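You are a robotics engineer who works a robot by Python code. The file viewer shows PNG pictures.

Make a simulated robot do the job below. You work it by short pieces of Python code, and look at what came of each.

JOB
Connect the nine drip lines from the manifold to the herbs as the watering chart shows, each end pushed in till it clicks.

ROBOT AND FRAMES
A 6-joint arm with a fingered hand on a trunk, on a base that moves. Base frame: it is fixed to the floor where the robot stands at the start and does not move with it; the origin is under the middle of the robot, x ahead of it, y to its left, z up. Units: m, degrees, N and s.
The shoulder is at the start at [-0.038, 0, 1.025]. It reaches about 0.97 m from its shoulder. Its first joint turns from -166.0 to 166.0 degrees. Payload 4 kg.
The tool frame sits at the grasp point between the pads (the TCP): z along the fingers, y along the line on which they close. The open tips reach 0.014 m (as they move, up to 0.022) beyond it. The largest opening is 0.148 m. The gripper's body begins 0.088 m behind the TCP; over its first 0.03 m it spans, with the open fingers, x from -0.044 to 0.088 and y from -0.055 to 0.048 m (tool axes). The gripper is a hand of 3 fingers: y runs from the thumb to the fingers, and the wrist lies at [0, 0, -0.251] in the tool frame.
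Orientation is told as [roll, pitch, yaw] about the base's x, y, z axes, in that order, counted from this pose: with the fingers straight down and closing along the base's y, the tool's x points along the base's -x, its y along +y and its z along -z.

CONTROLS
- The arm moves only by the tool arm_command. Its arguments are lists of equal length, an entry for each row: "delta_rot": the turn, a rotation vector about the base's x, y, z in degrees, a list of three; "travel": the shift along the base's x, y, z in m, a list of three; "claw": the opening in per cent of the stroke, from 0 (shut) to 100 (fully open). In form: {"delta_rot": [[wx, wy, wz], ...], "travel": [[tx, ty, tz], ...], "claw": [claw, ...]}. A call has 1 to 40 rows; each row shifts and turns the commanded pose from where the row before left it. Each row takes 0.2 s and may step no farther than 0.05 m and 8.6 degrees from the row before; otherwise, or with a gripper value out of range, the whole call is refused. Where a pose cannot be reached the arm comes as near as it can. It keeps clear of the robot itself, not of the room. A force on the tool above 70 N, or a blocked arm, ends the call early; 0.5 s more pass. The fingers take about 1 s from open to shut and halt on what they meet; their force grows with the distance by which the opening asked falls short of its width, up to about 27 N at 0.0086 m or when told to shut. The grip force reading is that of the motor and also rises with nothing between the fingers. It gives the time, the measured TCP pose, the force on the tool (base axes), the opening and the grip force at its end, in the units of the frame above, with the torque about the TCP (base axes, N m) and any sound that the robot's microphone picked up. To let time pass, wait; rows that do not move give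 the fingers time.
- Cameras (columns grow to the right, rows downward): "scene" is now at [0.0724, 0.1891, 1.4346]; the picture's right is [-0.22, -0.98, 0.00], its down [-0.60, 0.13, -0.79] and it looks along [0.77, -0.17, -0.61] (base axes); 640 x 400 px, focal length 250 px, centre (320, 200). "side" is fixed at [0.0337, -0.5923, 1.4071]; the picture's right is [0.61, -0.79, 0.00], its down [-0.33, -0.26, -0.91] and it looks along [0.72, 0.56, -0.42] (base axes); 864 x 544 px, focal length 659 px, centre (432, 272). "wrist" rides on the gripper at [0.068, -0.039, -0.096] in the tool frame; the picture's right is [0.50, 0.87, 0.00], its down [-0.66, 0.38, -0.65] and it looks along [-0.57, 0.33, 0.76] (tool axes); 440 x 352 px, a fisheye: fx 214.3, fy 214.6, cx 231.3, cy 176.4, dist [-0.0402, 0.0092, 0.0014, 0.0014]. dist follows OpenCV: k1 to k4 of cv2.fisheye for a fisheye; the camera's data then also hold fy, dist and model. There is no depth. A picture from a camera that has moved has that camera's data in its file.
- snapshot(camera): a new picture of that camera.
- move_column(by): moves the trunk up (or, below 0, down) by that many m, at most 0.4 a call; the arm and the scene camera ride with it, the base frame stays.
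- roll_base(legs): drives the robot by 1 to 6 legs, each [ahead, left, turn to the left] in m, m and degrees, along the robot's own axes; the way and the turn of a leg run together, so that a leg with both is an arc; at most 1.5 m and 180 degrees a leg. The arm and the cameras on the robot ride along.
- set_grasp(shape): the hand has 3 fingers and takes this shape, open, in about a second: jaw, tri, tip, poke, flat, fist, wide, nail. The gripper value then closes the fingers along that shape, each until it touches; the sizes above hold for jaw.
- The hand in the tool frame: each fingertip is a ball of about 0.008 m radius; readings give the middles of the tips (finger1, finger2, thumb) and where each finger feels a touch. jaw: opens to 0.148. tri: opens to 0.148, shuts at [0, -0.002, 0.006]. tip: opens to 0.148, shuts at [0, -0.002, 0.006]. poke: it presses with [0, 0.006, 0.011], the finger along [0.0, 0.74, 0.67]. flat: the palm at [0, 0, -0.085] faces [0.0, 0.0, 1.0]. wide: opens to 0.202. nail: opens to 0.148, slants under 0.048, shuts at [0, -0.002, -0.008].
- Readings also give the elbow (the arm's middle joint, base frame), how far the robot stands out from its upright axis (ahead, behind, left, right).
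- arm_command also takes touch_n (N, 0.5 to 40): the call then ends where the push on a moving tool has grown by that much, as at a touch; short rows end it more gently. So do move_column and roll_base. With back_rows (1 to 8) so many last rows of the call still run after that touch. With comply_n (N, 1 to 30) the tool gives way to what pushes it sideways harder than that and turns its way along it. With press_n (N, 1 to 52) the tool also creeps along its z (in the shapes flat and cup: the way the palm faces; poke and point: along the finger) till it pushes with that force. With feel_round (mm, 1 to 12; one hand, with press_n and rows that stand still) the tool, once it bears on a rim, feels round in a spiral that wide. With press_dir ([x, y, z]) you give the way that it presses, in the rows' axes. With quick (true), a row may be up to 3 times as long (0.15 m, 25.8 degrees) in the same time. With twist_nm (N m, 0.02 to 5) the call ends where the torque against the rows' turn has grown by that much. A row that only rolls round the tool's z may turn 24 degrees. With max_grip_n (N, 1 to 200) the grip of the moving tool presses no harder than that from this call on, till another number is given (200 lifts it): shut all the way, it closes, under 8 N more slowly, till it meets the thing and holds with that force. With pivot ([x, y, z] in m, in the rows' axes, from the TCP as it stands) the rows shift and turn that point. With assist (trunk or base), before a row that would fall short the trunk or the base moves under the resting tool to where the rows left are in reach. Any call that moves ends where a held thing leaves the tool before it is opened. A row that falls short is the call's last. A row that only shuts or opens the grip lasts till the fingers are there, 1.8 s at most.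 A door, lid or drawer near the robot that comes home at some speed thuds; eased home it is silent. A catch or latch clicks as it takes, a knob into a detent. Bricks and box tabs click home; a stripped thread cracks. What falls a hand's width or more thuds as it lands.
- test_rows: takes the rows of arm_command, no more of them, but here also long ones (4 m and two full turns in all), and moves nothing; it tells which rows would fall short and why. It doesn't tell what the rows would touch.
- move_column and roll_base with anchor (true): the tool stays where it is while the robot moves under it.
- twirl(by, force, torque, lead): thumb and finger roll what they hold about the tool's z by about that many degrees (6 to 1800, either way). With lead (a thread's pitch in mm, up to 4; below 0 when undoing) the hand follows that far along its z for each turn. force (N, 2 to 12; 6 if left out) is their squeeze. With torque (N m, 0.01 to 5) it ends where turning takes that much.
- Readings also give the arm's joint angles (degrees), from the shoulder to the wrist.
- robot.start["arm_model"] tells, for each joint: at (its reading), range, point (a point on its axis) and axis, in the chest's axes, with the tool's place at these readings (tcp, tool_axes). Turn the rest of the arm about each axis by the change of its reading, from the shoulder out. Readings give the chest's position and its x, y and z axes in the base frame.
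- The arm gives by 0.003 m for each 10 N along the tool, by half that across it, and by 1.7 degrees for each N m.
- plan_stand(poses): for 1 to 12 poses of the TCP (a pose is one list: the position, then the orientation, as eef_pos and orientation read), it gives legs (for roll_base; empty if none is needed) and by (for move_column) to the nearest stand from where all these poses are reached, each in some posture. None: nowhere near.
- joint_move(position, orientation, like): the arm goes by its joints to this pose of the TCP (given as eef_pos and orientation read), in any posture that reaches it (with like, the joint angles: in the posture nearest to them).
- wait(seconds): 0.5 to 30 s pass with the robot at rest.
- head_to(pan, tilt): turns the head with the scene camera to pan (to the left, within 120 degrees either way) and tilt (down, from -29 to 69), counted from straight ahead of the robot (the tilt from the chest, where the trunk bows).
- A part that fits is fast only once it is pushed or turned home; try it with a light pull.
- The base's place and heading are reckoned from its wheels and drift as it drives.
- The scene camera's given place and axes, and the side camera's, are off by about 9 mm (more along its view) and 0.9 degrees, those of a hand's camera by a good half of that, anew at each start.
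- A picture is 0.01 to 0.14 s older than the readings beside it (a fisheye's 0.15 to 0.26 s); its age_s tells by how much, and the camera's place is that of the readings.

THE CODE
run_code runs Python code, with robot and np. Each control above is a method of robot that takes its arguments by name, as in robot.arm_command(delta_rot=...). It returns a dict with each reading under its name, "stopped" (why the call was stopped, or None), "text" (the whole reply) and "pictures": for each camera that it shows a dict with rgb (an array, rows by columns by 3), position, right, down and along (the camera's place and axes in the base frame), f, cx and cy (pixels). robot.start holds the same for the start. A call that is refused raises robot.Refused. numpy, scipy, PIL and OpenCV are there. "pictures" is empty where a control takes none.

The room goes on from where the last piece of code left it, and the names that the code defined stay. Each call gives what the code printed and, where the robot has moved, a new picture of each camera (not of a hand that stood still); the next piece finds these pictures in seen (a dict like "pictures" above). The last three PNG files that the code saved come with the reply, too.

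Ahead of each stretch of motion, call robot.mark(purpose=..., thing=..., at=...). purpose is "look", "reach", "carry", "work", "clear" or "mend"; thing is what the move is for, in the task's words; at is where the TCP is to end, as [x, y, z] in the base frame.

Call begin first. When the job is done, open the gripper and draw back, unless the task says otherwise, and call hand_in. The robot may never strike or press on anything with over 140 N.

Request:
begin()

```text
The code runs in /workdir/runs/start0.
time: 0.0
eef_pos: [0.4188, 0.0544, 1.2041]
orientation: [0.0, 0.0, 0.0]
ft_force: [0.7, 0.1, -0.8]
moment: [0.0, 0.0, 0.0]
opening: 0.1478
gripper_force: 0.2
shape: jaw
fingertips: [[0.0705, 0.0417, 0.0061], [-0.0714, 0.0408, 0.0055], [0.0006, -0.0819, 0.0056]]
joint angles: [-8.3, 2.2, 0.0, 71.1, -1.6, 96.0, -82.0]
elbow: [0.0813, 0.0073, 1.3821]
trunk travel left (down, up): [-0.175, 0.142]
robot x, y, heading: [0.0021, -0.0022, 0.0]
stands out: [0.502, 0.313, 0.351, 0.26]
chest position: [-0.0676, 0.0017, 1.0303]
chest axes: [[0.9823, 0.0, -0.1875], [0.0, 1.0, 0.0], [0.1875, 0.0, 0.9823]]
head pan, tilt: [-12.5, 37.9]
at 0 s; pictures: scene, wrist, side
```

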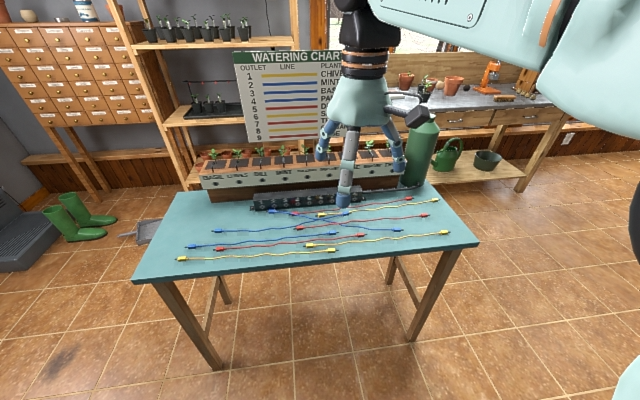

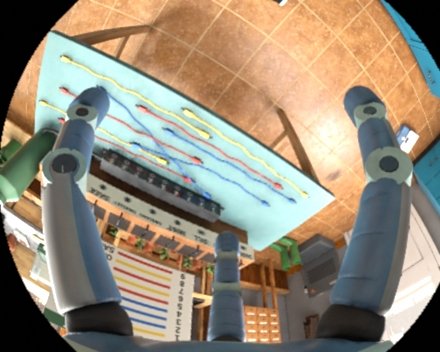

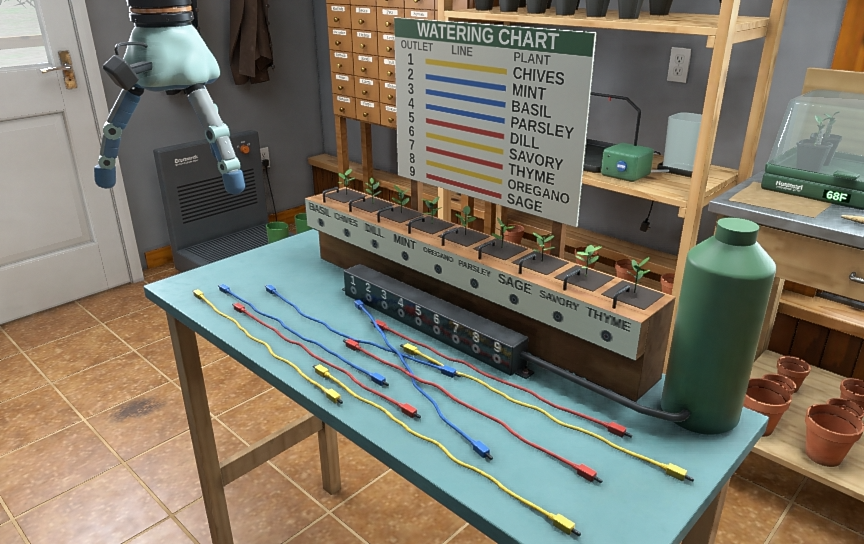

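```python
import numpy as np, cv2
from PIL import Image
S=robot.start
print(S.keys())
print(S['arm_model'])
for k,p in S['pictures'].items():
    print(k,{a:b for a,b in p.items() if a!='rgb'})
def crop(p,box,sc,name):
    im=Image.fromarray(p['rgb'] if isinstance(p,dict) else p).crop(box)
    im=im.resize((int(im.width*sc),int(im.height*sc)),Image.LANCZOS); im.save(name)
P0=S['pictures']
crop(P0['side'],(290,150,700,400),3.5,'a.png')
crop(P0['side'],(170,260,720,544),2.8,'b.png')
crop(P0['scene'],(130,130,480,290),4.4,'c.png')
```

```text
dict_keys(['stopped', 'text', 'time', 'eef_pos', 'orientation', 'ft_force', 'moment', 'opening', 'gripper_force', 'shape', 'fingertips', 'joint angles', 'elbow', 'trunk travel left (down, up)', 'robot x, y, heading', 'stands out', 'chest position', 'chest axes', 'head pan, tilt', 'pictures', 'arm_model'])
{'at': [-8.33, 2.15, 0.0, 71.13, -1.57, 95.99, -81.98], 'range': [[-164.0, 164.0], [-84.0, 118.0], [0.0, 0.0], [2.0, 147.0], [-164.0, 164.0], [-115.0, 115.0], [-172.0, 172.0]], 'point': [[0.03, 0.0, -0.1675], [0.03, 0.0, 0.0], [0.0342, 0.0006, 0.1122], [0.0815, 0.0075, 0.3727], [0.1755, 0.0213, 0.4409], [0.3982, 0.0539, 0.5085], [0.4114, 0.0539, 0.4397]], 'axis': [[0.0, 0.0, -1.0], [-0.1449, 0.9894, 0.0], [0.0, 0.0, 0.0], [-0.1449, 0.9894, 0.0], [0.9477, 0.1388, 0.2876], [-0.137, 0.9902, -0.0262], [0.1879, 0.0, -0.9822]], 'slides': [False, False, False, False, False, False, False], 'tcp': [0.4453, 0.0539, 0.2623], 'tool_axes': [[-0.9822, 0.0001, -0.1879], [0.0001, 1.0, 0.0], [0.1879, 0.0, -0.9822]]}
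scene {'position': array([0.0724, 0.1891, 1.4346]), 'right': array([-0.2162, -0.9764,  0.    ]), 'down': array([-0.6001,  0.1329, -0.7888]), 'along': array([ 0.7701, -0.1705, -0.6147]), 'f': 250.4, 'cx': 320.0, 'cy': 200.0, 'age_s': 0.042}
wrist {'position': array([0.3508, 0.014 , 1.3006]), 'right': array([-5.001e-01,  8.660e-01, -6.000e-04]), 'down': array([0.6543, 0.3783, 0.6547]), 'along': array([ 0.5673,  0.3271, -0.7558]), 'f': 214.3, 'cx': 231.3, 'cy': 176.4, 'fy': 214.6, 'dist': array([-0.0402,  0.0092,  0.0014,  0.0014]), 'model': 'fisheye', 'age_s': 0.18}
side {'position': array([ 0.0337, -0.5923,  1.4071]), 'right': array([ 0.614 , -0.7893,  0.    ]), 'down': array([-0.3295, -0.2563, -0.9087]), 'along': array([ 0.7172,  0.558 , -0.4174]), 'f': 659.1, 'cx': 432.0, 'cy': 272.0, 'age_s': 0.052}
at 0 s; pictures: a.png, b.png, c.png
```

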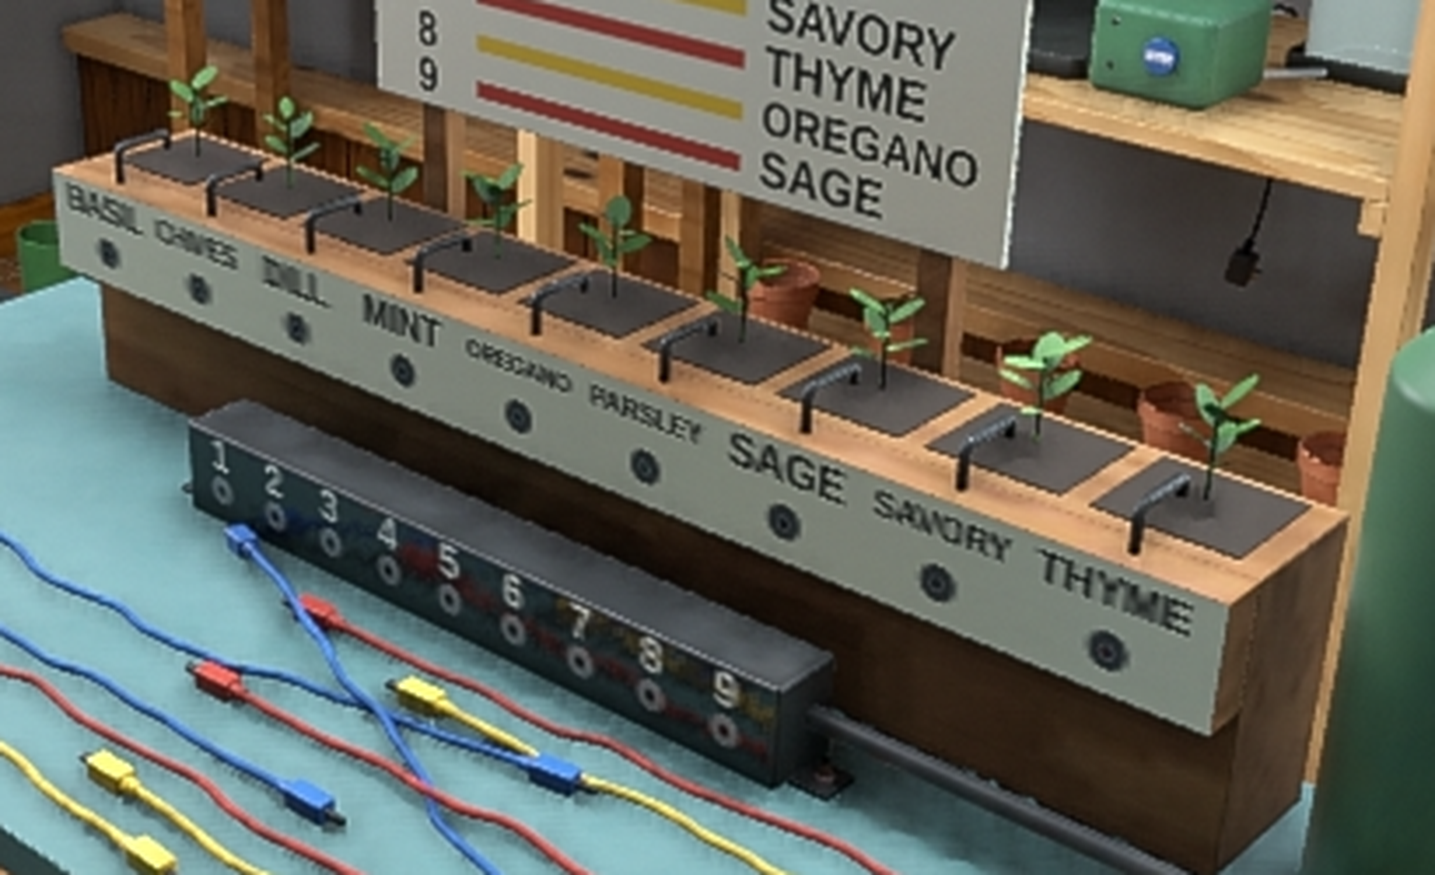

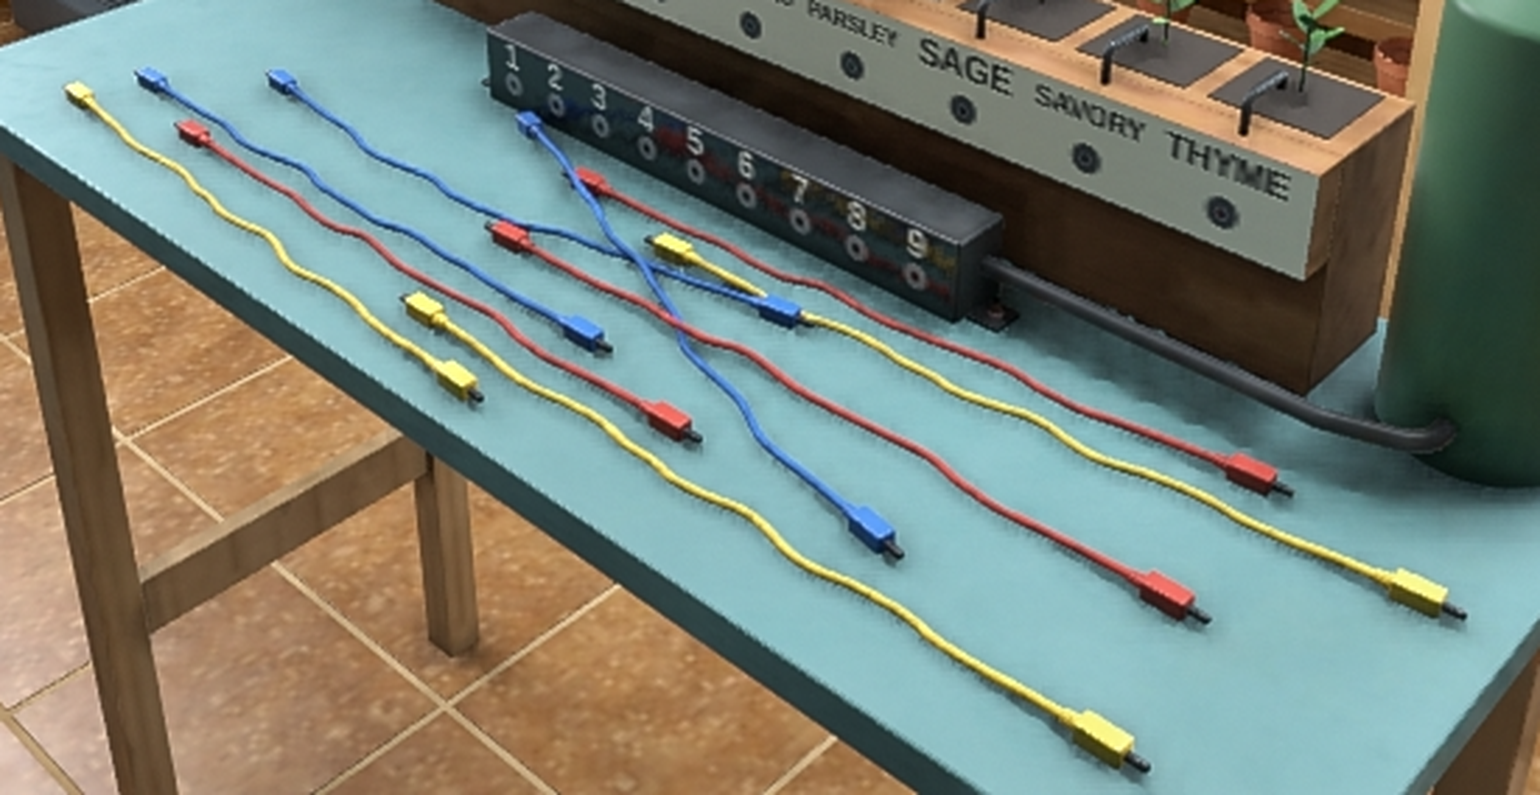

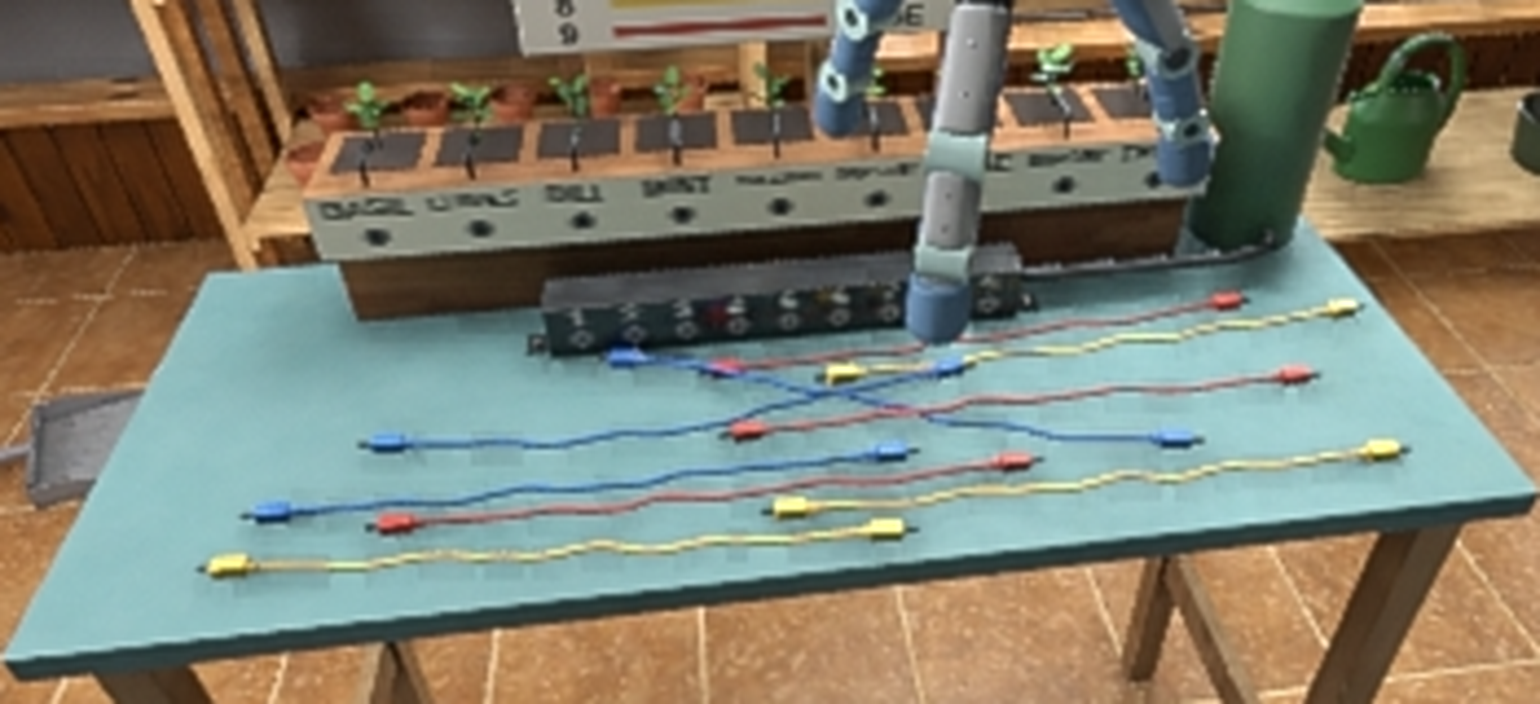

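```python
crop(P0['side'],(385,10,605,235),4,'a.png')
def ray(p,u,v):
    if p.get('model')=='fisheye':
        K=np.array([[p['f'],0,p['cx']],[0,p['fy'],p['cy']],[0,0,1.]])
        xd=(u-p['cx'])/p['f']; yd=(v-p['cy'])/p['fy']; td=np.hypot(xd,yd); th=td; k=p['dist']
        for _ in range(20):
            f=th*(1+k[0]*th**2+k[1]*th**4+k[2]*th**6+k[3]*th**8)-td
            df=1+3*k[0]*th**2+5*k[1]*th**4+7*k[2]*th**6+9*k[3]*th**8
            th-=f/df
        s=np.sin(th)/max(td,1e-9)
        d=xd*s*p['right']+yd*s*p['down']+np.cos(th)*p['along']
    else:
        d=(u-p['cx'])/p['f']*p['right']+(v-p['cy'])/p['f']*p['down']+p['along']
    return np.array(p['position'],float),d/np.linalg.norm(d)
def proj(p,X):
    X=np.asarray(X,float); d=X-p['position']; x=d@p['right'];y=d@p['down'];z=d@p['along']
    if p.get('model')=='fisheye':
        r=np.hypot(x,y); th=np.arctan2(r,z); k=p['dist']
        td=th*(1+k[0]*th**2+k[1]*th**4+k[2]*th**6+k[3]*th**8)
        r=np.maximum(r,1e-12)
        return np.stack([p['cx']+p['f']*td*x/r,p['cy']+p['fy']*td*y/r],-1)
    return np.stack([p['cx']+p['f']*x/z,p['cy']+p['f']*y/z],-1)
def tri(rays):
    A=np.zeros((3,3));b=np.zeros(3)
    for o,d in rays:
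        M=np.eye(3)-np.outer(d,d);A+=M;b+=M@o
    X=np.linalg.solve(A,b)
    return X,[float(np.linalg.norm(np.cross(X-o,d))) for o,d in rays]
def onplane(p,u,v,z):
    o,d=ray(p,u,v); return o+d*(z-o[2])/d[2]
np.set_printoptions(precision=4,suppress=True,linewidth=160)
sa=lambda x,y:(290+x/3.5-.5,150+y/3.5-.5)
sb=lambda x,y:(170+x/2.8-.5,260+y/2.8-.5)
sc=lambda x,y:(130+x/4.4-.5,130+y/4.4-.5)
pairs={'basil':(sa(108,254),sc(377,237)),'chives':(sa(199,290),sc(481,229)),'dill':(sa(297,328),sc(582,221)),'mint':(sa(402,371),sc(682,214)),'oreg':(sa(518,417),sc(781,206)),'pars':(sa(645,467),sc(877,199)),'savory':(sa(937,583),sc(1064,185)),'thyme':(sa(1108,651),sc(1154,179)),
'o1':(sa(223,491),sc(581,339)),'o2':(sa(276,517),sc(634,334)),'o3':(sa(331,543),sc(686,329)),'o4':(sa(389,571),sc(738,325)),'o5':(sa(450,601),sc(789,321)),'o6':(sa(513,630),sc(840,316)),'o7':(sa(581,661),sc(890,312)),'o9':(sa(724,729),sc(989,303)),
'Y1L':(sb(79,94),sc(228,565)),'Y1R':(sb(456,379),sc(886,527)),'B1L':(sb(151,79),sc(271,512)),'B1R':(sb(583,333),sc(890,451)),'R1L':(sb(193,133),sc(395,523)),'R1R':(sb(667,421),sc(1015,461)),
'Y2L':(sb(423,310),sc(790,507)),'Y2R':(sb(1102,738),sc(1383,449)),'B2L':(sb(282,81),sc(387,442)),'B2R':(sb(780,311),sc(948,367)),'B3L':(sb(528,124),sc(624,356)),'B3R':(sb(871,529),sc(1176,438)),
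'R2L':(sb(510,237),sc(746,430)),'R2R':(sb(1166,595),sc(1294,375)),'Y3L':(sb(673,248),sc(842,373)),'Y3R':(sb(1417,593),sc(1342,306)),'R3L':(sb(591,182),sc(724,367)),'R3R':(sb(1251,473),sc(1226,300))}
T0={}
for k,(a,b) in pairs.items():
    X,e=tri([ray(P0['side'],*a),ray(P0['scene'],*b)]); T0[k]=X; print(k,X,np.round(e,4))
a=robot.snapshot(camera='side'); print(a.keys()); print(np.abs(a['pictures']['side']['rgb'].astype(int)-P0['side']['rgb']).mean())
```

```text
basil [0.9232 0.4042 0.9125] [0.0078 0.0078]
chives [0.9142 0.3177 0.9132] [0.007 0.007]
dill [0.9057 0.2324 0.9139] [0.0064 0.0064]
mint [0.8956 0.1467 0.9145] [0.0056 0.0056]
oreg [0.8861 0.0607 0.9158] [0.0047 0.0047]
pars [ 0.8777 -0.0242  0.916 ] [0.0042 0.0042]
savory [ 0.8606 -0.1932  0.9168] [0.0028 0.0028]
thyme [ 0.8536 -0.2774  0.9158] [0.0025 0.0025]
o1 [0.8545 0.2474 0.8268] [0.0075 0.0075]
o2 [0.8494 0.2015 0.8274] [0.0067 0.0067]
o3 [0.8444 0.1562 0.8284] [0.0061 0.0061]
o4 [0.8391 0.1107 0.8288] [0.0059 0.0059]
o5 [0.8346 0.0656 0.8285] [0.0055 0.0055]
o6 [0.829  0.0203 0.8303] [0.0051 0.0051]
o7 [ 0.8249 -0.0247  0.8304] [0.0051 0.0051]
o9 [ 0.8148 -0.1143  0.8321] [0.0042 0.0042]
Y1L [0.6717 0.5047 0.8117] [0.0091 0.0091]
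Y1R [0.5939 0.0383 0.8168] [0.0045 0.0045]
B1L [0.718  0.4837 0.812 ] [0.0091 0.0091]
B1R [0.6706 0.0151 0.815 ] [0.0047 0.0047]
R1L [0.6856 0.3916 0.8117] [0.0082 0.0082]
R1R [ 0.6357 -0.0763  0.8172] [0.0039 0.0039]
Y2L [0.6302 0.103  0.8156] [0.0052 0.0052]
Y2R [ 0.5799 -0.3595  0.8204] [0.0016 0.0016]
B2L [0.7752 0.4058 0.8123] [0.0082 0.0082]
B2R [ 0.7576 -0.0593  0.8148] [0.0045 0.0045]
B3L [0.8321 0.2125 0.8175] [0.006 0.006]
B3R [ 0.6302 -0.2092  0.8183] [0.0032 0.0032]
R2L [0.7214 0.1223 0.8135] [0.0056 0.0056]
R2R [ 0.6776 -0.3411  0.8176] [0.002 0.002]
Y3L [0.7701 0.0317 0.816 ] [0.0056 0.0056]
Y3R [ 0.7501 -0.4321  0.8195] [0.0003 0.0003]
R3L [0.8035 0.129  0.8133] [0.006 0.006]
R3R [ 0.7853 -0.3355  0.8179] [0.0018 0.0018]
dict_keys(['stopped', 'text', 'taken', 'pictures'])
0.8006074970497459
at 0 s; pictures: a.png
```

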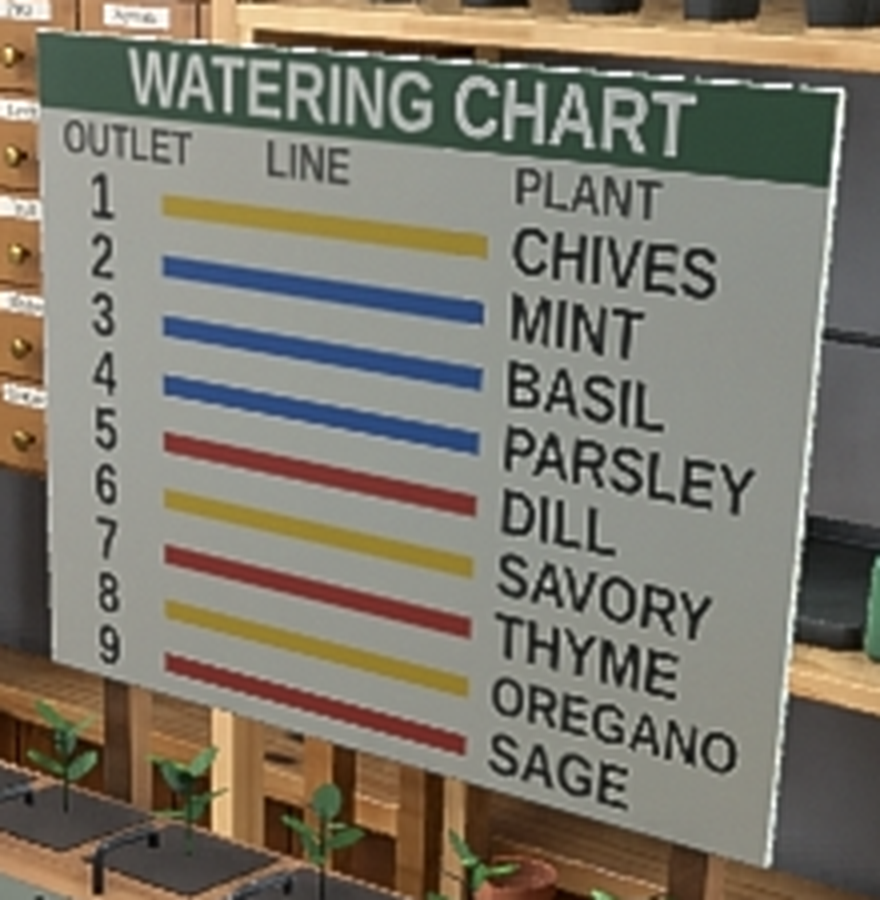

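```python
def avg(cam,n=6):
    ps=[robot.snapshot(camera=cam)['pictures'][cam] for _ in range(n)]
    p=dict(ps[-1]); p['rgb']=np.round(np.mean([q['rgb'] for q in ps],0)).astype(np.uint8); return p
A0={c:avg(c) for c in ['side','scene','wrist']}
crop(A0['side'],(70,0,270,210),5,'a.png')
crop(A0['side'],(440,400,710,544),6,'b.png')
crop(A0['wrist'],(0,0,440,352),3,'c.png')
from scipy.spatial.transform import Rotation as Rot
R0=np.diag([-1.,1,-1])
def RM(yaw,tilt=0):  # tool leaning back by tilt from the plug's pin direction (yaw)
    return Rot.from_euler('z',yaw,degrees=True).as_matrix()@Rot.from_euler('y',-tilt,degrees=True).as_matrix()@R0
def rpy(R): return Rot.from_matrix(R@R0.T).as_euler('xyz',degrees=True)
def Rof(o): return Rot.from_euler('xyz',o,degrees=True).as_matrix()@R0
print(RM(0,20)[:,2])
for tilt in (0,15,30):
    poses=[]
    for k,yaw,dx in [('basil',-6,-.02),('thyme',-6,-.02),('o1',-6,-.02),('o9',-6,-.02),('Y1L',84,0),('Y1R',-96,0),('Y2R',-96,0),('Y3R',-96,0),('Y3L',84,0),('Y2L',84,0),('B3L',65,0)]:
        poses.append(list(T0[k]+[dx,0,0])+list(rpy(RM(yaw,tilt))))
    r=robot.plan_stand(poses=[[float(x) for x in p] for p in poses]); print(tilt,r['text'])
```

```text
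[ 0.342   0.     -0.9397]
0 legs: None
by: None
15 legs: [[0.375, 0.0, 0.0]]
by: 0.1
30 legs: [[0.375, 0.075, 0.0]]
by: 0.0
at 0 s; pictures: scene, wrist, side, a.png, b.png, c.png
```

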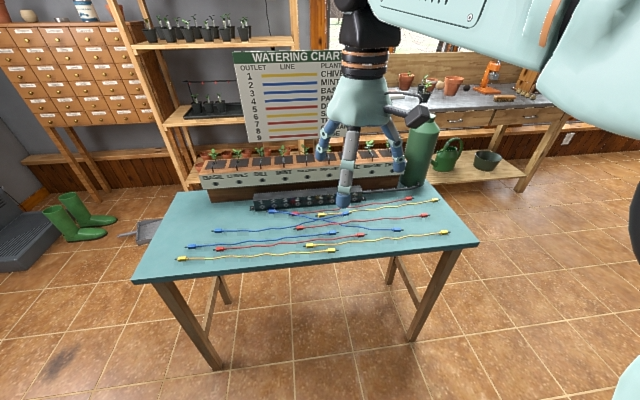

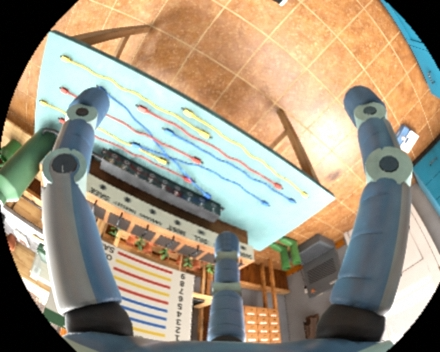

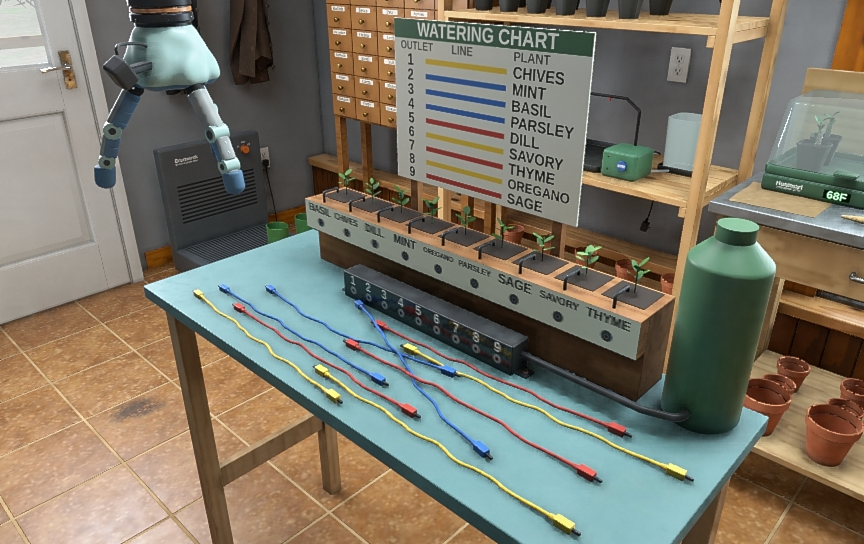

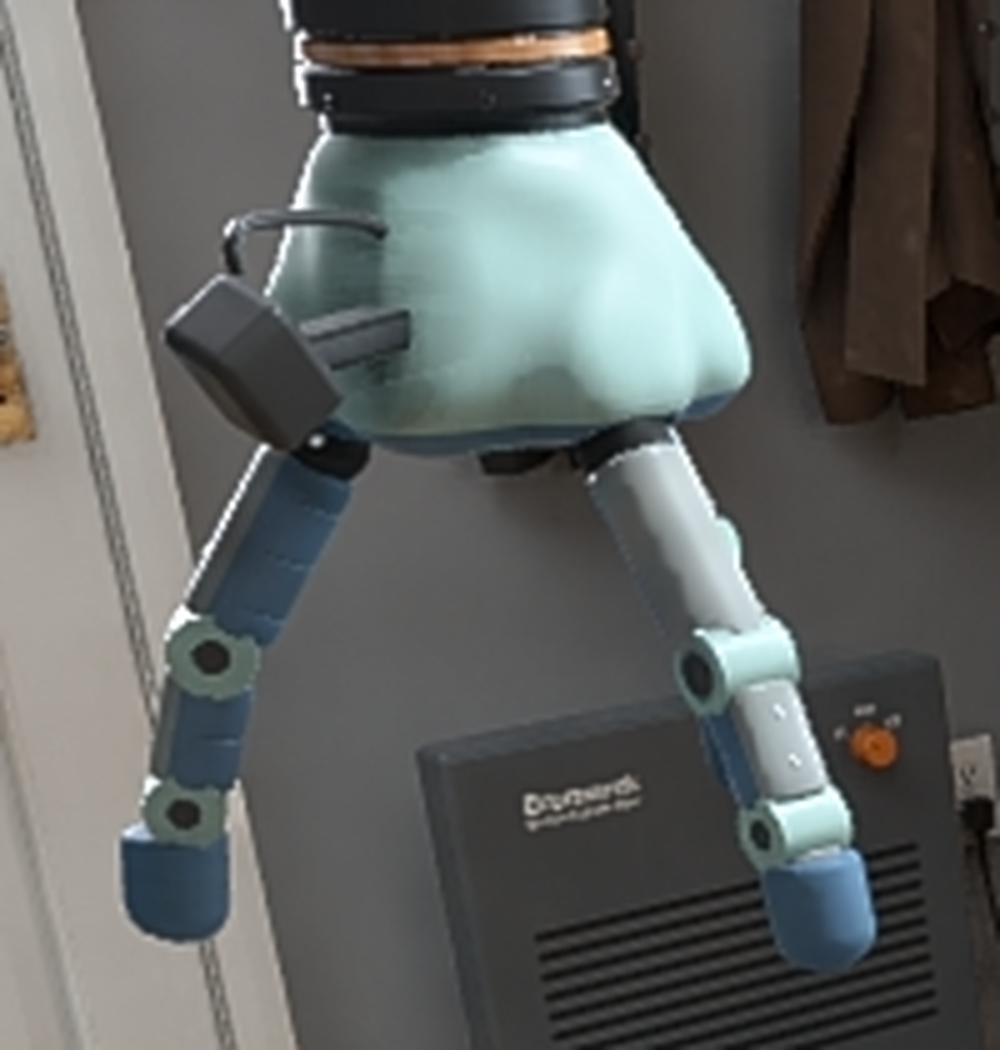

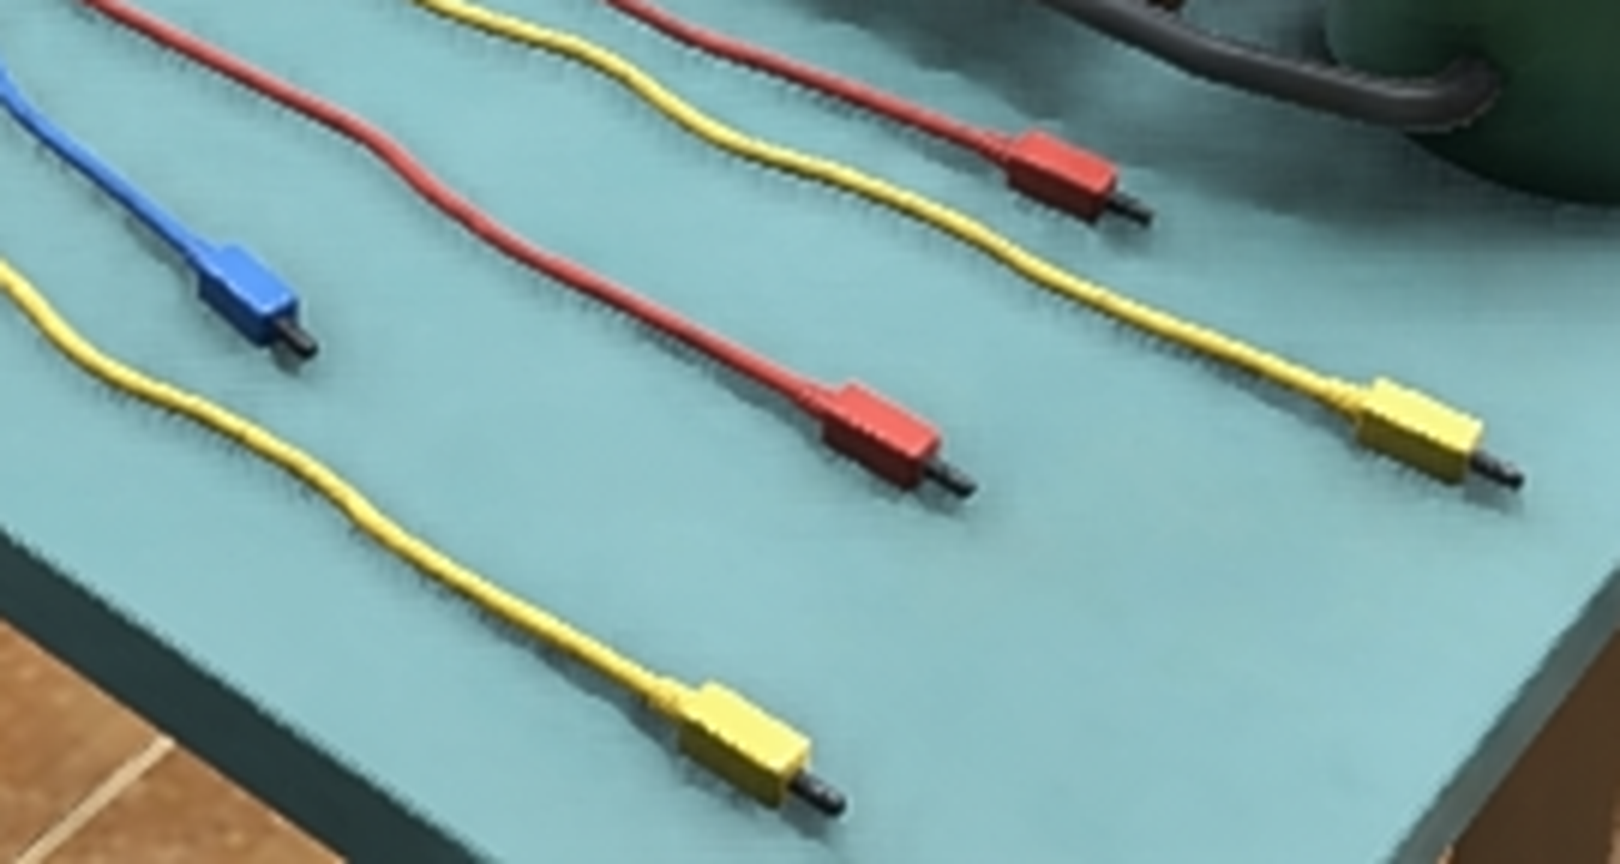

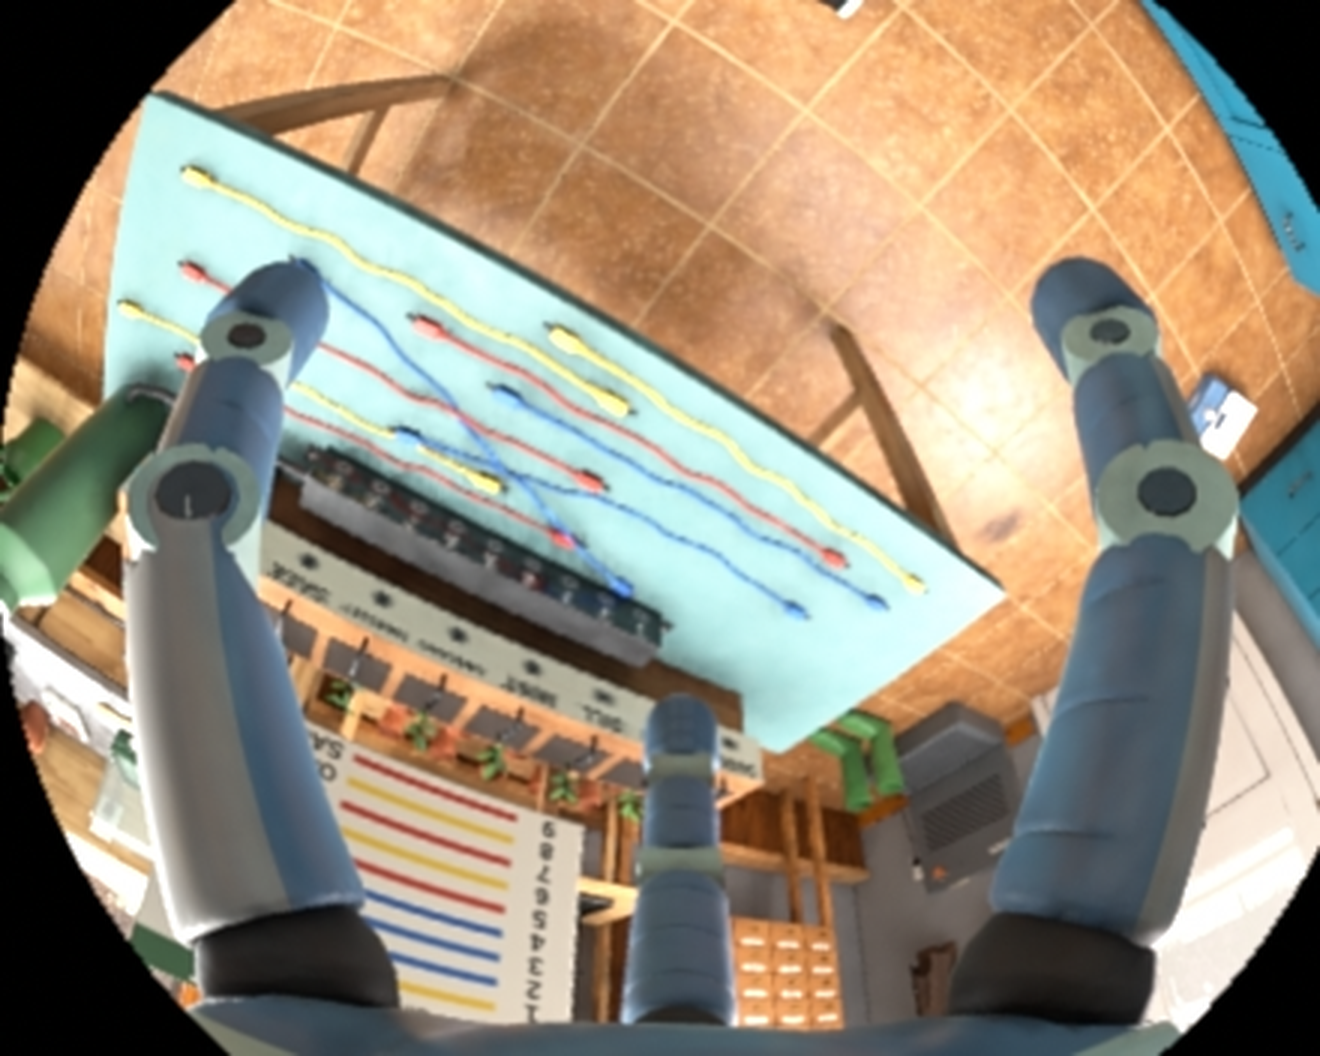

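```python
from scipy.optimize import least_squares
sw=lambda x,y:(x/3-.5,y/3-.5)
wobs={'Y2R':sw(197,178),'R2R':sw(193,270),'Y3R':sw(130,309),'Y1R':sw(563,339),'R1R':sw(428,328),'B1R':sw(506,395),'Y2L':sw(613,403),'R2L':sw(591,481),'Y3L':sw(487,483),'B2R':sw(406,437),'R3L':sw(563,541),'B3L':sw(622,587),'B2L':sw(796,608),'B1L':sw(875,601),'R1L':sw(833,557),'Y1L':sw(912,581),
 'basil':sw(731,743),'dill':sw(603,697),'mint':sw(533,668),'oreg':sw(459,635),'pars':sw(384,599)}
def adj(p,x):
    # x: rotation vector (deg) and shift (m), both in the camera's own axes
    B=np.stack([p['right'],p['down'],p['along']],1)
    B2=B@Rot.from_rotvec(np.radians(x[:3])).as_matrix()
    q=dict(p); q['right'],q['down'],q['along']=B2.T; q['position']=p['position']+B@x[3:6]; return q
names=list(pairs); 
herbs=['basil','chives','dill','mint','oreg','pars','sage','savory','thyme']
plugs=[n for n in names if n[0] in 'YBR']
def pts(x):
    g=x[18:]; yaw=np.radians(g[0]); n=np.array([np.cos(yaw),np.sin(yaw),0]); t=np.array([np.sin(yaw),-np.cos(yaw),0])
    D={}
    for i,h in enumerate(herbs): D[h]=g[1:4]+t*g[4]*(i-4)
    for i in range(9): D['o%d'%(i+1)]=g[5:8]+t*g[8]*(i-4)
    for i,pn in enumerate(plugs): D[pn]=np.array([g[10+2*i],g[11+2*i],g[9]])
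    return D
Rt=Rof(S['orientation']); tips=[np.array(S['eef_pos'])+Rt@np.array(t) for t in S['fingertips']]
def res(x):
    cs=adj(P0['side'],x[0:6]);cc=adj(P0['scene'],x[6:12]);cw=adj(P0['wrist'],x[12:18]);D=pts(x);r=[]
    for k,(a,b) in pairs.items():
        r+=list((proj(cs,D[k])-a)/.6)+list((proj(cc,D[k])-b)/.4)
    for k,a in wobs.items(): r+=list((proj(cw,D[k])-a)/.6)
    r+=list((proj(cs,tips[0])-(70+175/5-.5,898/5-.5))/1.5)+list((proj(cs,tips[2])-(70+820/5-.5,927/5-.5))/1.5)
    r+=list(x[0:3]/.55)+list(x[3:6]/.006)+list(x[6:9]/.55)+list(x[9:12]/.006)+list(x[12:15]/.35)+list(x[15:18]/.0035)
    return np.array(r)
x0=np.r_[np.zeros(18),-6,T0['oreg'],.085,T0['o5'],.045,.815,np.concatenate([T0[p][:2] for p in plugs])]
sol=least_squares(res,x0,x_scale='jac'); x=sol.x
print(np.sqrt(np.mean(sol.fun**2)),x[:18].reshape(3,6),x[18:28]); D0=pts(x); XB0=x.copy()
for k,v in D0.items(): print(k,v)
cs=adj(P0['side'],x[0:6]);cc=adj(P0['scene'],x[6:12])
zt=x[27]+.005
f=lambda a,b,z=zt: onplane(cs,440+a/6-.5,400+b/6-.5,z)
for q in ([(712,682),(808,742),(782,775),(680,712)],[(1381,379),(1480,424),(1460,452),(1358,404)],[(852,383),(940,432),(915,461),(826,410)]):
    c=[f(*a) for a in q]; print([round(float(np.linalg.norm(c[i]-c[(i+1)%4])),4) for i in range(4)])
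print(np.linalg.norm(f(795,783,zt-.006)-f(843,805,zt-.006)), proj(cs,f(782,775)-[0,0,.012])*6-[440*6-3,400*6-3])
for nm,uv in {'fl':(145,286),'br':(768,415)}.items(): print(nm,onplane(cs,*uv,x[27]-.006))
for uv in [(131,281),(479,243),(177,192)]: print(onplane(cc,*uv,x[27]-.006))
```

```text
0.4804821241522931 [[-0.5441 -0.2377  0.0088 -0.0008  0.0015 -0.0025]
 [ 0.1224  0.3236  0.5884  0.0049  0.0052  0.0092]
 [ 0.0546  0.5851  0.3685  0.0019  0.0011  0.0009]] [-5.5123  0.8694  0.0524  0.9151  0.0838  0.8191  0.0573  0.8298  0.0444  0.8152]
basil [0.9016 0.3862 0.9151]
chives [0.8936 0.3027 0.9151]
dill [0.8855 0.2193 0.9151]
mint [0.8775 0.1359 0.9151]
oreg [0.8694 0.0524 0.9151]
pars [ 0.8614 -0.031   0.9151]
sage [ 0.8533 -0.1145  0.9151]
savory [ 0.8453 -0.1979  0.9151]
thyme [ 0.8372 -0.2814  0.9151]
o1 [0.8361 0.2341 0.8298]
o2 [0.8319 0.1899 0.8298]
o3 [0.8276 0.1457 0.8298]
o4 [0.8233 0.1015 0.8298]
o5 [0.8191 0.0573 0.8298]
o6 [0.8148 0.0131 0.8298]
o7 [ 0.8105 -0.0311  0.8298]
o8 [ 0.8063 -0.0753  0.8298]
o9 [ 0.802  -0.1196  0.8298]
Y1L [0.6575 0.4871 0.8152]
Y1R [0.5844 0.0325 0.8152]
B1L [0.7031 0.4667 0.8152]
B1R [0.6583 0.0084 0.8152]
R1L [0.6714 0.377  0.8152]
R1R [ 0.6261 -0.0807  0.8152]
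Y2L [0.6196 0.096  0.8152]
Y2R [ 0.5725 -0.3613  0.8152]
B2L [0.7586 0.3902 0.8152]
B2R [ 0.7441 -0.0658  0.8152]
B3L [0.8195 0.2033 0.8152]
B3R [ 0.6211 -0.2123  0.8152]
R2L [0.7073 0.1137 0.8152]
R2R [ 0.6664 -0.344   0.8152]
Y3L [0.7576 0.0249 0.8152]
Y3R [ 0.7389 -0.4341  0.8152]
R3L [0.7883 0.1197 0.8152]
R3R [ 0.773  -0.3383  0.8152]
[0.022, 0.0104, 0.023, 0.0108]
[0.0216, 0.011, 0.0222, 0.0107]
[0.0217, 0.0113, 0.0219, 0.0111]
0.009746247901081721 [776.2974 821.1578]
fl [0.6169 0.6113 0.8092]
br [ 0.9447 -0.4968  0.8092]
[0.6079 0.614  0.8092]
[ 0.5043 -0.4475  0.8092]
[1.0419 0.5784 0.8092]
at 0 s; pictures: none, as the robot has not moved
```

```python
AM=S['arm_model']; JA=np.array(AM['at']); JP=np.array(AM['point']); JX=np.array(AM['axis']); JR=np.array(AM['range'])
TA=np.array(AM['tool_axes']).T; TP=np.array(AM['tcp'])
def fk(q,cp,cR,allp=False):
    R=np.eye(3);t=np.zeros(3);ps=[]
    for i in range(7):
        ps.append(cp+cR@(R@JP[i]+t))
        if i==2: continue
        Ri=Rot.from_rotvec(JX[i]/np.linalg.norm(JX[i])*np.radians(q[i]-JA[i])).as_matrix()
        t=t+R@(JP[i]-Ri@JP[i]); R=R@Ri
    out=(cp+cR@(R@TP+t), cR@R@TA)
    return out+(ps,) if allp else out
IDX=[0,1,3,4,5,6]
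def ik(p,R,q0,cp,cR):
    def f(v):
        q=np.zeros(7);q[IDX]=v;pp,RR=fk(q,cp,cR)
        return np.r_[(pp-p)*100,Rot.from_matrix(R.T@RR).as_rotvec()*30]
    s=least_squares(f,np.array(q0,float)[IDX]);q=np.zeros(7);q[IDX]=s.x
    return q,np.linalg.norm(s.fun)
UP=np.array([0,0,1.])
c30,s30=np.cos(np.radians(30)),.5
MT=np.array([[c30,s30,0],[s30,-c30,0],[0,0,1]])  # rows: u, l, z in tool axes
def RG(psi,th):
    a=np.radians(psi);t=np.radians(th);f=np.array([np.cos(a),np.sin(a),0]);l=np.array([-np.sin(a),np.cos(a),0])
    z=f*np.sin(t)-UP*np.cos(t);u=f*np.cos(t)+UP*np.sin(t)
    return np.stack([u,l,z],1)@MT
cp0=np.array(S['chest position']);cR0=np.array(S['chest axes']).T
print(fk(JA,cp0,cR0), np.linalg.det(RG(0,55)))
for dx,dz in [(.25,0),(.25,.1),(.3,.1),(.3,.14)]:
    print('---',dx,dz)
    for k,psi in [('basil',-5.5),('mint',-5.5),('oreg',-5.5),('thyme',-5.5),('o1',-5.5),('o5',-5.5),('o9',-5.5),('Y1L',84),('Y1R',-96),('Y2R',-96),('Y3R',-96),('R3R',-96),('R3L',84),('B2R',-80),('Y2L',84),('B3L',65)]:
        p=D0[k]-([.02,0,0] if psi==-5.5 else 0)
        q,e=ik(p,RG(psi,55),[0,30,0,100,psi*1.0*(-1),-40,60],cp0+[dx,.04,dz],cR0)
        print(k,np.round(q),round(e,2))
```

```text
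(array([0.419 , 0.0556, 1.2045]), array([[-1.    ,  0.0001,  0.0004],
       [ 0.0001,  1.    ,  0.    ],
       [-0.0004, -0.    , -1.    ]])) 1.0
--- 0.25 0
basil [-39.  39.   0.  82.  91. -39.  -8.] 0.0
mint [-15.  21.   0. 114.  44. -26.  29.] 0.0
oreg [ -4.  19.   0. 118.  21. -24.  46.] 0.0
thyme [ 38.  28.   0. 104. -67. -33. 110.] 0.0
o1 [-28.  33.   0. 114.  50. -40.  34.] 0.0
o5 [ -5.  27.   0. 127.  14. -41.  54.] 0.0
o9 [ 21.  28.   0. 126. -23. -41.  72.] 0.0
Y1L [-29.  38.   0. 106. -77. -39.  90.] 0.0
Y1R [-26.  34.   0. 116. 128. -70.  44.] 0.0
Y2R [ 27.  33.   0. 118.  85. -46.  37.] 0.0
Y3R [ 26.  50.   0.  76. 109. -50.   3.] 0.0
R3R [ 17.  49.   0.  77. 112. -57.   6.] 0.0
R3L [  13.   44.    0.   88. -116.  -68.  100.] 0.0
B2R [-11.  38.   0. 103. 108. -62.  27.] 0.0
Y2L [  21.   32.    0.  121. -113.  -64.   77.] 0.0
B3L [  3.  39.   0.  99. -92. -50.  99.] 0.0
--- 0.25 0.1
basil [-38.  49.   0.  82.  79. -39.   6.] 0.0
mint [-14.  34.   0. 113.  31. -36.  43.] 0.0
oreg [ -4.  32.   0. 118.  14. -36.  54.] 0.0
thyme [ 37.  40.   0. 103. -52. -37.  93.] 0.0
o1 [-27.  47.   0. 110.  41. -47.  44.] 0.0
o5 [ -5.  43.   0. 123.  12. -52.  58.] 0.0
o9 [ 20.  44.   0. 121. -18. -51.  66.] 0.0
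Y1L [-28.  51.   0. 101. -69. -42.  78.] 0.0
Y1R [-25.  48.   0. 111. 124. -65.  52.] 0.0
Y2R [ 26.  48.   0. 113.  77. -48.  50.] 0.0
Y3R [ 25.  62.   0.  70. 104. -48.  11.] 0.0
R3R [ 16.  61.   0.  71. 109. -55.  13.] 0.0
R3L [  12.   56.    0.   82. -113.  -65.   94.] 0.0
B2R [-10.  51.   0.  98. 103. -59.  36.] 0.0
Y2L [  20.   47.    0.  116. -107.  -60.   67.] 0.0
B3L [  3.  52.   0.  94. -85. -50.  89.] 0.0
--- 0.3 0.1
basil [-41.  45.   0.  92.  75. -43.  15.] 0.0
mint [-16.  31.   0. 123.  29. -42.  47.] 0.0
oreg [ -4.  29.   0. 127.  13. -42.  56.] 0.0
thyme [ 40.  37.   0. 112. -52. -42.  88.] 0.0
o1 [-30.  45.   0. 118.  41. -52.  49.] 0.0
o5 [ -6.  42.   0. 131.  11. -59.  60.] 0.0
o9 [ 23.  43.   0. 129. -19. -58.  64.] 0.0
Y1L [-31.  49.   0. 110. -59. -44.  69.] 0.0
Y1R [-28.  47.   0. 120. 124. -61.  59.] 0.0
Y2R [ 29.  47.   0. 121.  68. -49.  59.] 0.0
Y3R [ 28.  57.   0.  83.  96. -46.  21.] 0.0
R3R [ 18.  56.   0.  84. 102. -52.  23.] 0.0
R3L [  13.   52.    0.   94. -110.  -63.   85.] 0.0
B2R [-11.  48.   0. 108. 100. -58.  44.] 0.0
Y2L [  23.   46.    0.  124. -105.  -59.   59.] 0.0
B3L [  3.  49.   0. 105. -79. -51.  79.] 0.0
--- 0.3 0.14
basil [-40.  50.   0.  90.  71. -43.  19.] 0.0
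mint [-16.  37.   0. 121.  27. -46.  51.] 0.0
oreg [ -4.  36.   0. 125.  12. -47.  57.] 0.0
thyme [ 40.  42.   0. 110. -48. -45.  83.] 0.0
o1 [-29.  51.   0. 115.  39. -55.  52.] 0.0
o5 [ -6.  49.   0. 128.  11. -63.  60.] 0.0
o9 [ 22.  50.   0. 126. -18. -62.  63.] 0.0
Y1L [-31.  55.   0. 107. -58. -45.  66.] 0.0
Y1R [-27.  53.   0. 116. 122. -60.  62.] 0.0
Y2R [ 29.  53.   0. 118.  66. -50.  63.] 0.0
Y3R [ 27.  63.   0.  79.  94. -46.  24.] 0.0
R3R [ 17.  61.   0.  81. 101. -52.  25.] 0.0
R3L [  13.   58.    0.   91. -109.  -62.   83.] 0.0
B2R [-11.  54.   0. 105.  98. -58.  47.] 0.0
Y2L [  22.   52.    0.  121. -103.  -58.   55.] 0.0
B3L [  3.  54.   0. 102. -77. -52.  76.] 0.0
at 0 s; pictures: none, as the robot has not moved
```

```python
robot.mark(purpose="reach",thing="drip lines",at=[0.67,0.094,1.204])
r=robot.roll_base(legs=[[0.25,0.04,0]]); print(r['text'])
A1={c:avg(c) for c in ['side','scene','wrist']}; R1=r
crop(A1['wrist'],(0,0,440,352),3.4,'a.png')
crop(A1['scene'],(100,150,580,400),3.3,'b.png')
```

```text
time: 2.1
eef_pos: [0.6671, 0.097, 1.2057]
orientation: [0.0, -0.1, 0.2]
ft_force: [0.2, -0.2, 0.4]
moment: [0.01, 0.05, -0.02]
opening: 0.1478
gripper_force: 0.1
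shape: jaw
fingertips: [[0.0705, 0.0417, 0.0061], [-0.0714, 0.0408, 0.0055], [0.0006, -0.0819, 0.0056]]
joint angles: [-8.3, 2.2, 0.0, 71.1, -1.6, 96.0, -82.0]
elbow: [0.3326, 0.0486, 1.3807]
trunk travel left (down, up): [-0.175, 0.142]
robot x, y, heading: [0.2514, 0.0426, 0.5]
stands out: [0.502, 0.313, 0.351, 0.26]
chest position: [0.1812, 0.0403, 1.0309]
chest axes: [[0.9822, 0.0052, -0.1879], [-0.0053, 1.0, 0.0], [0.1879, 0.001, 0.9822]]
head pan, tilt: [-12.5, 37.9]
at 2 s; pictures: scene, wrist, side, a.png, b.png
```

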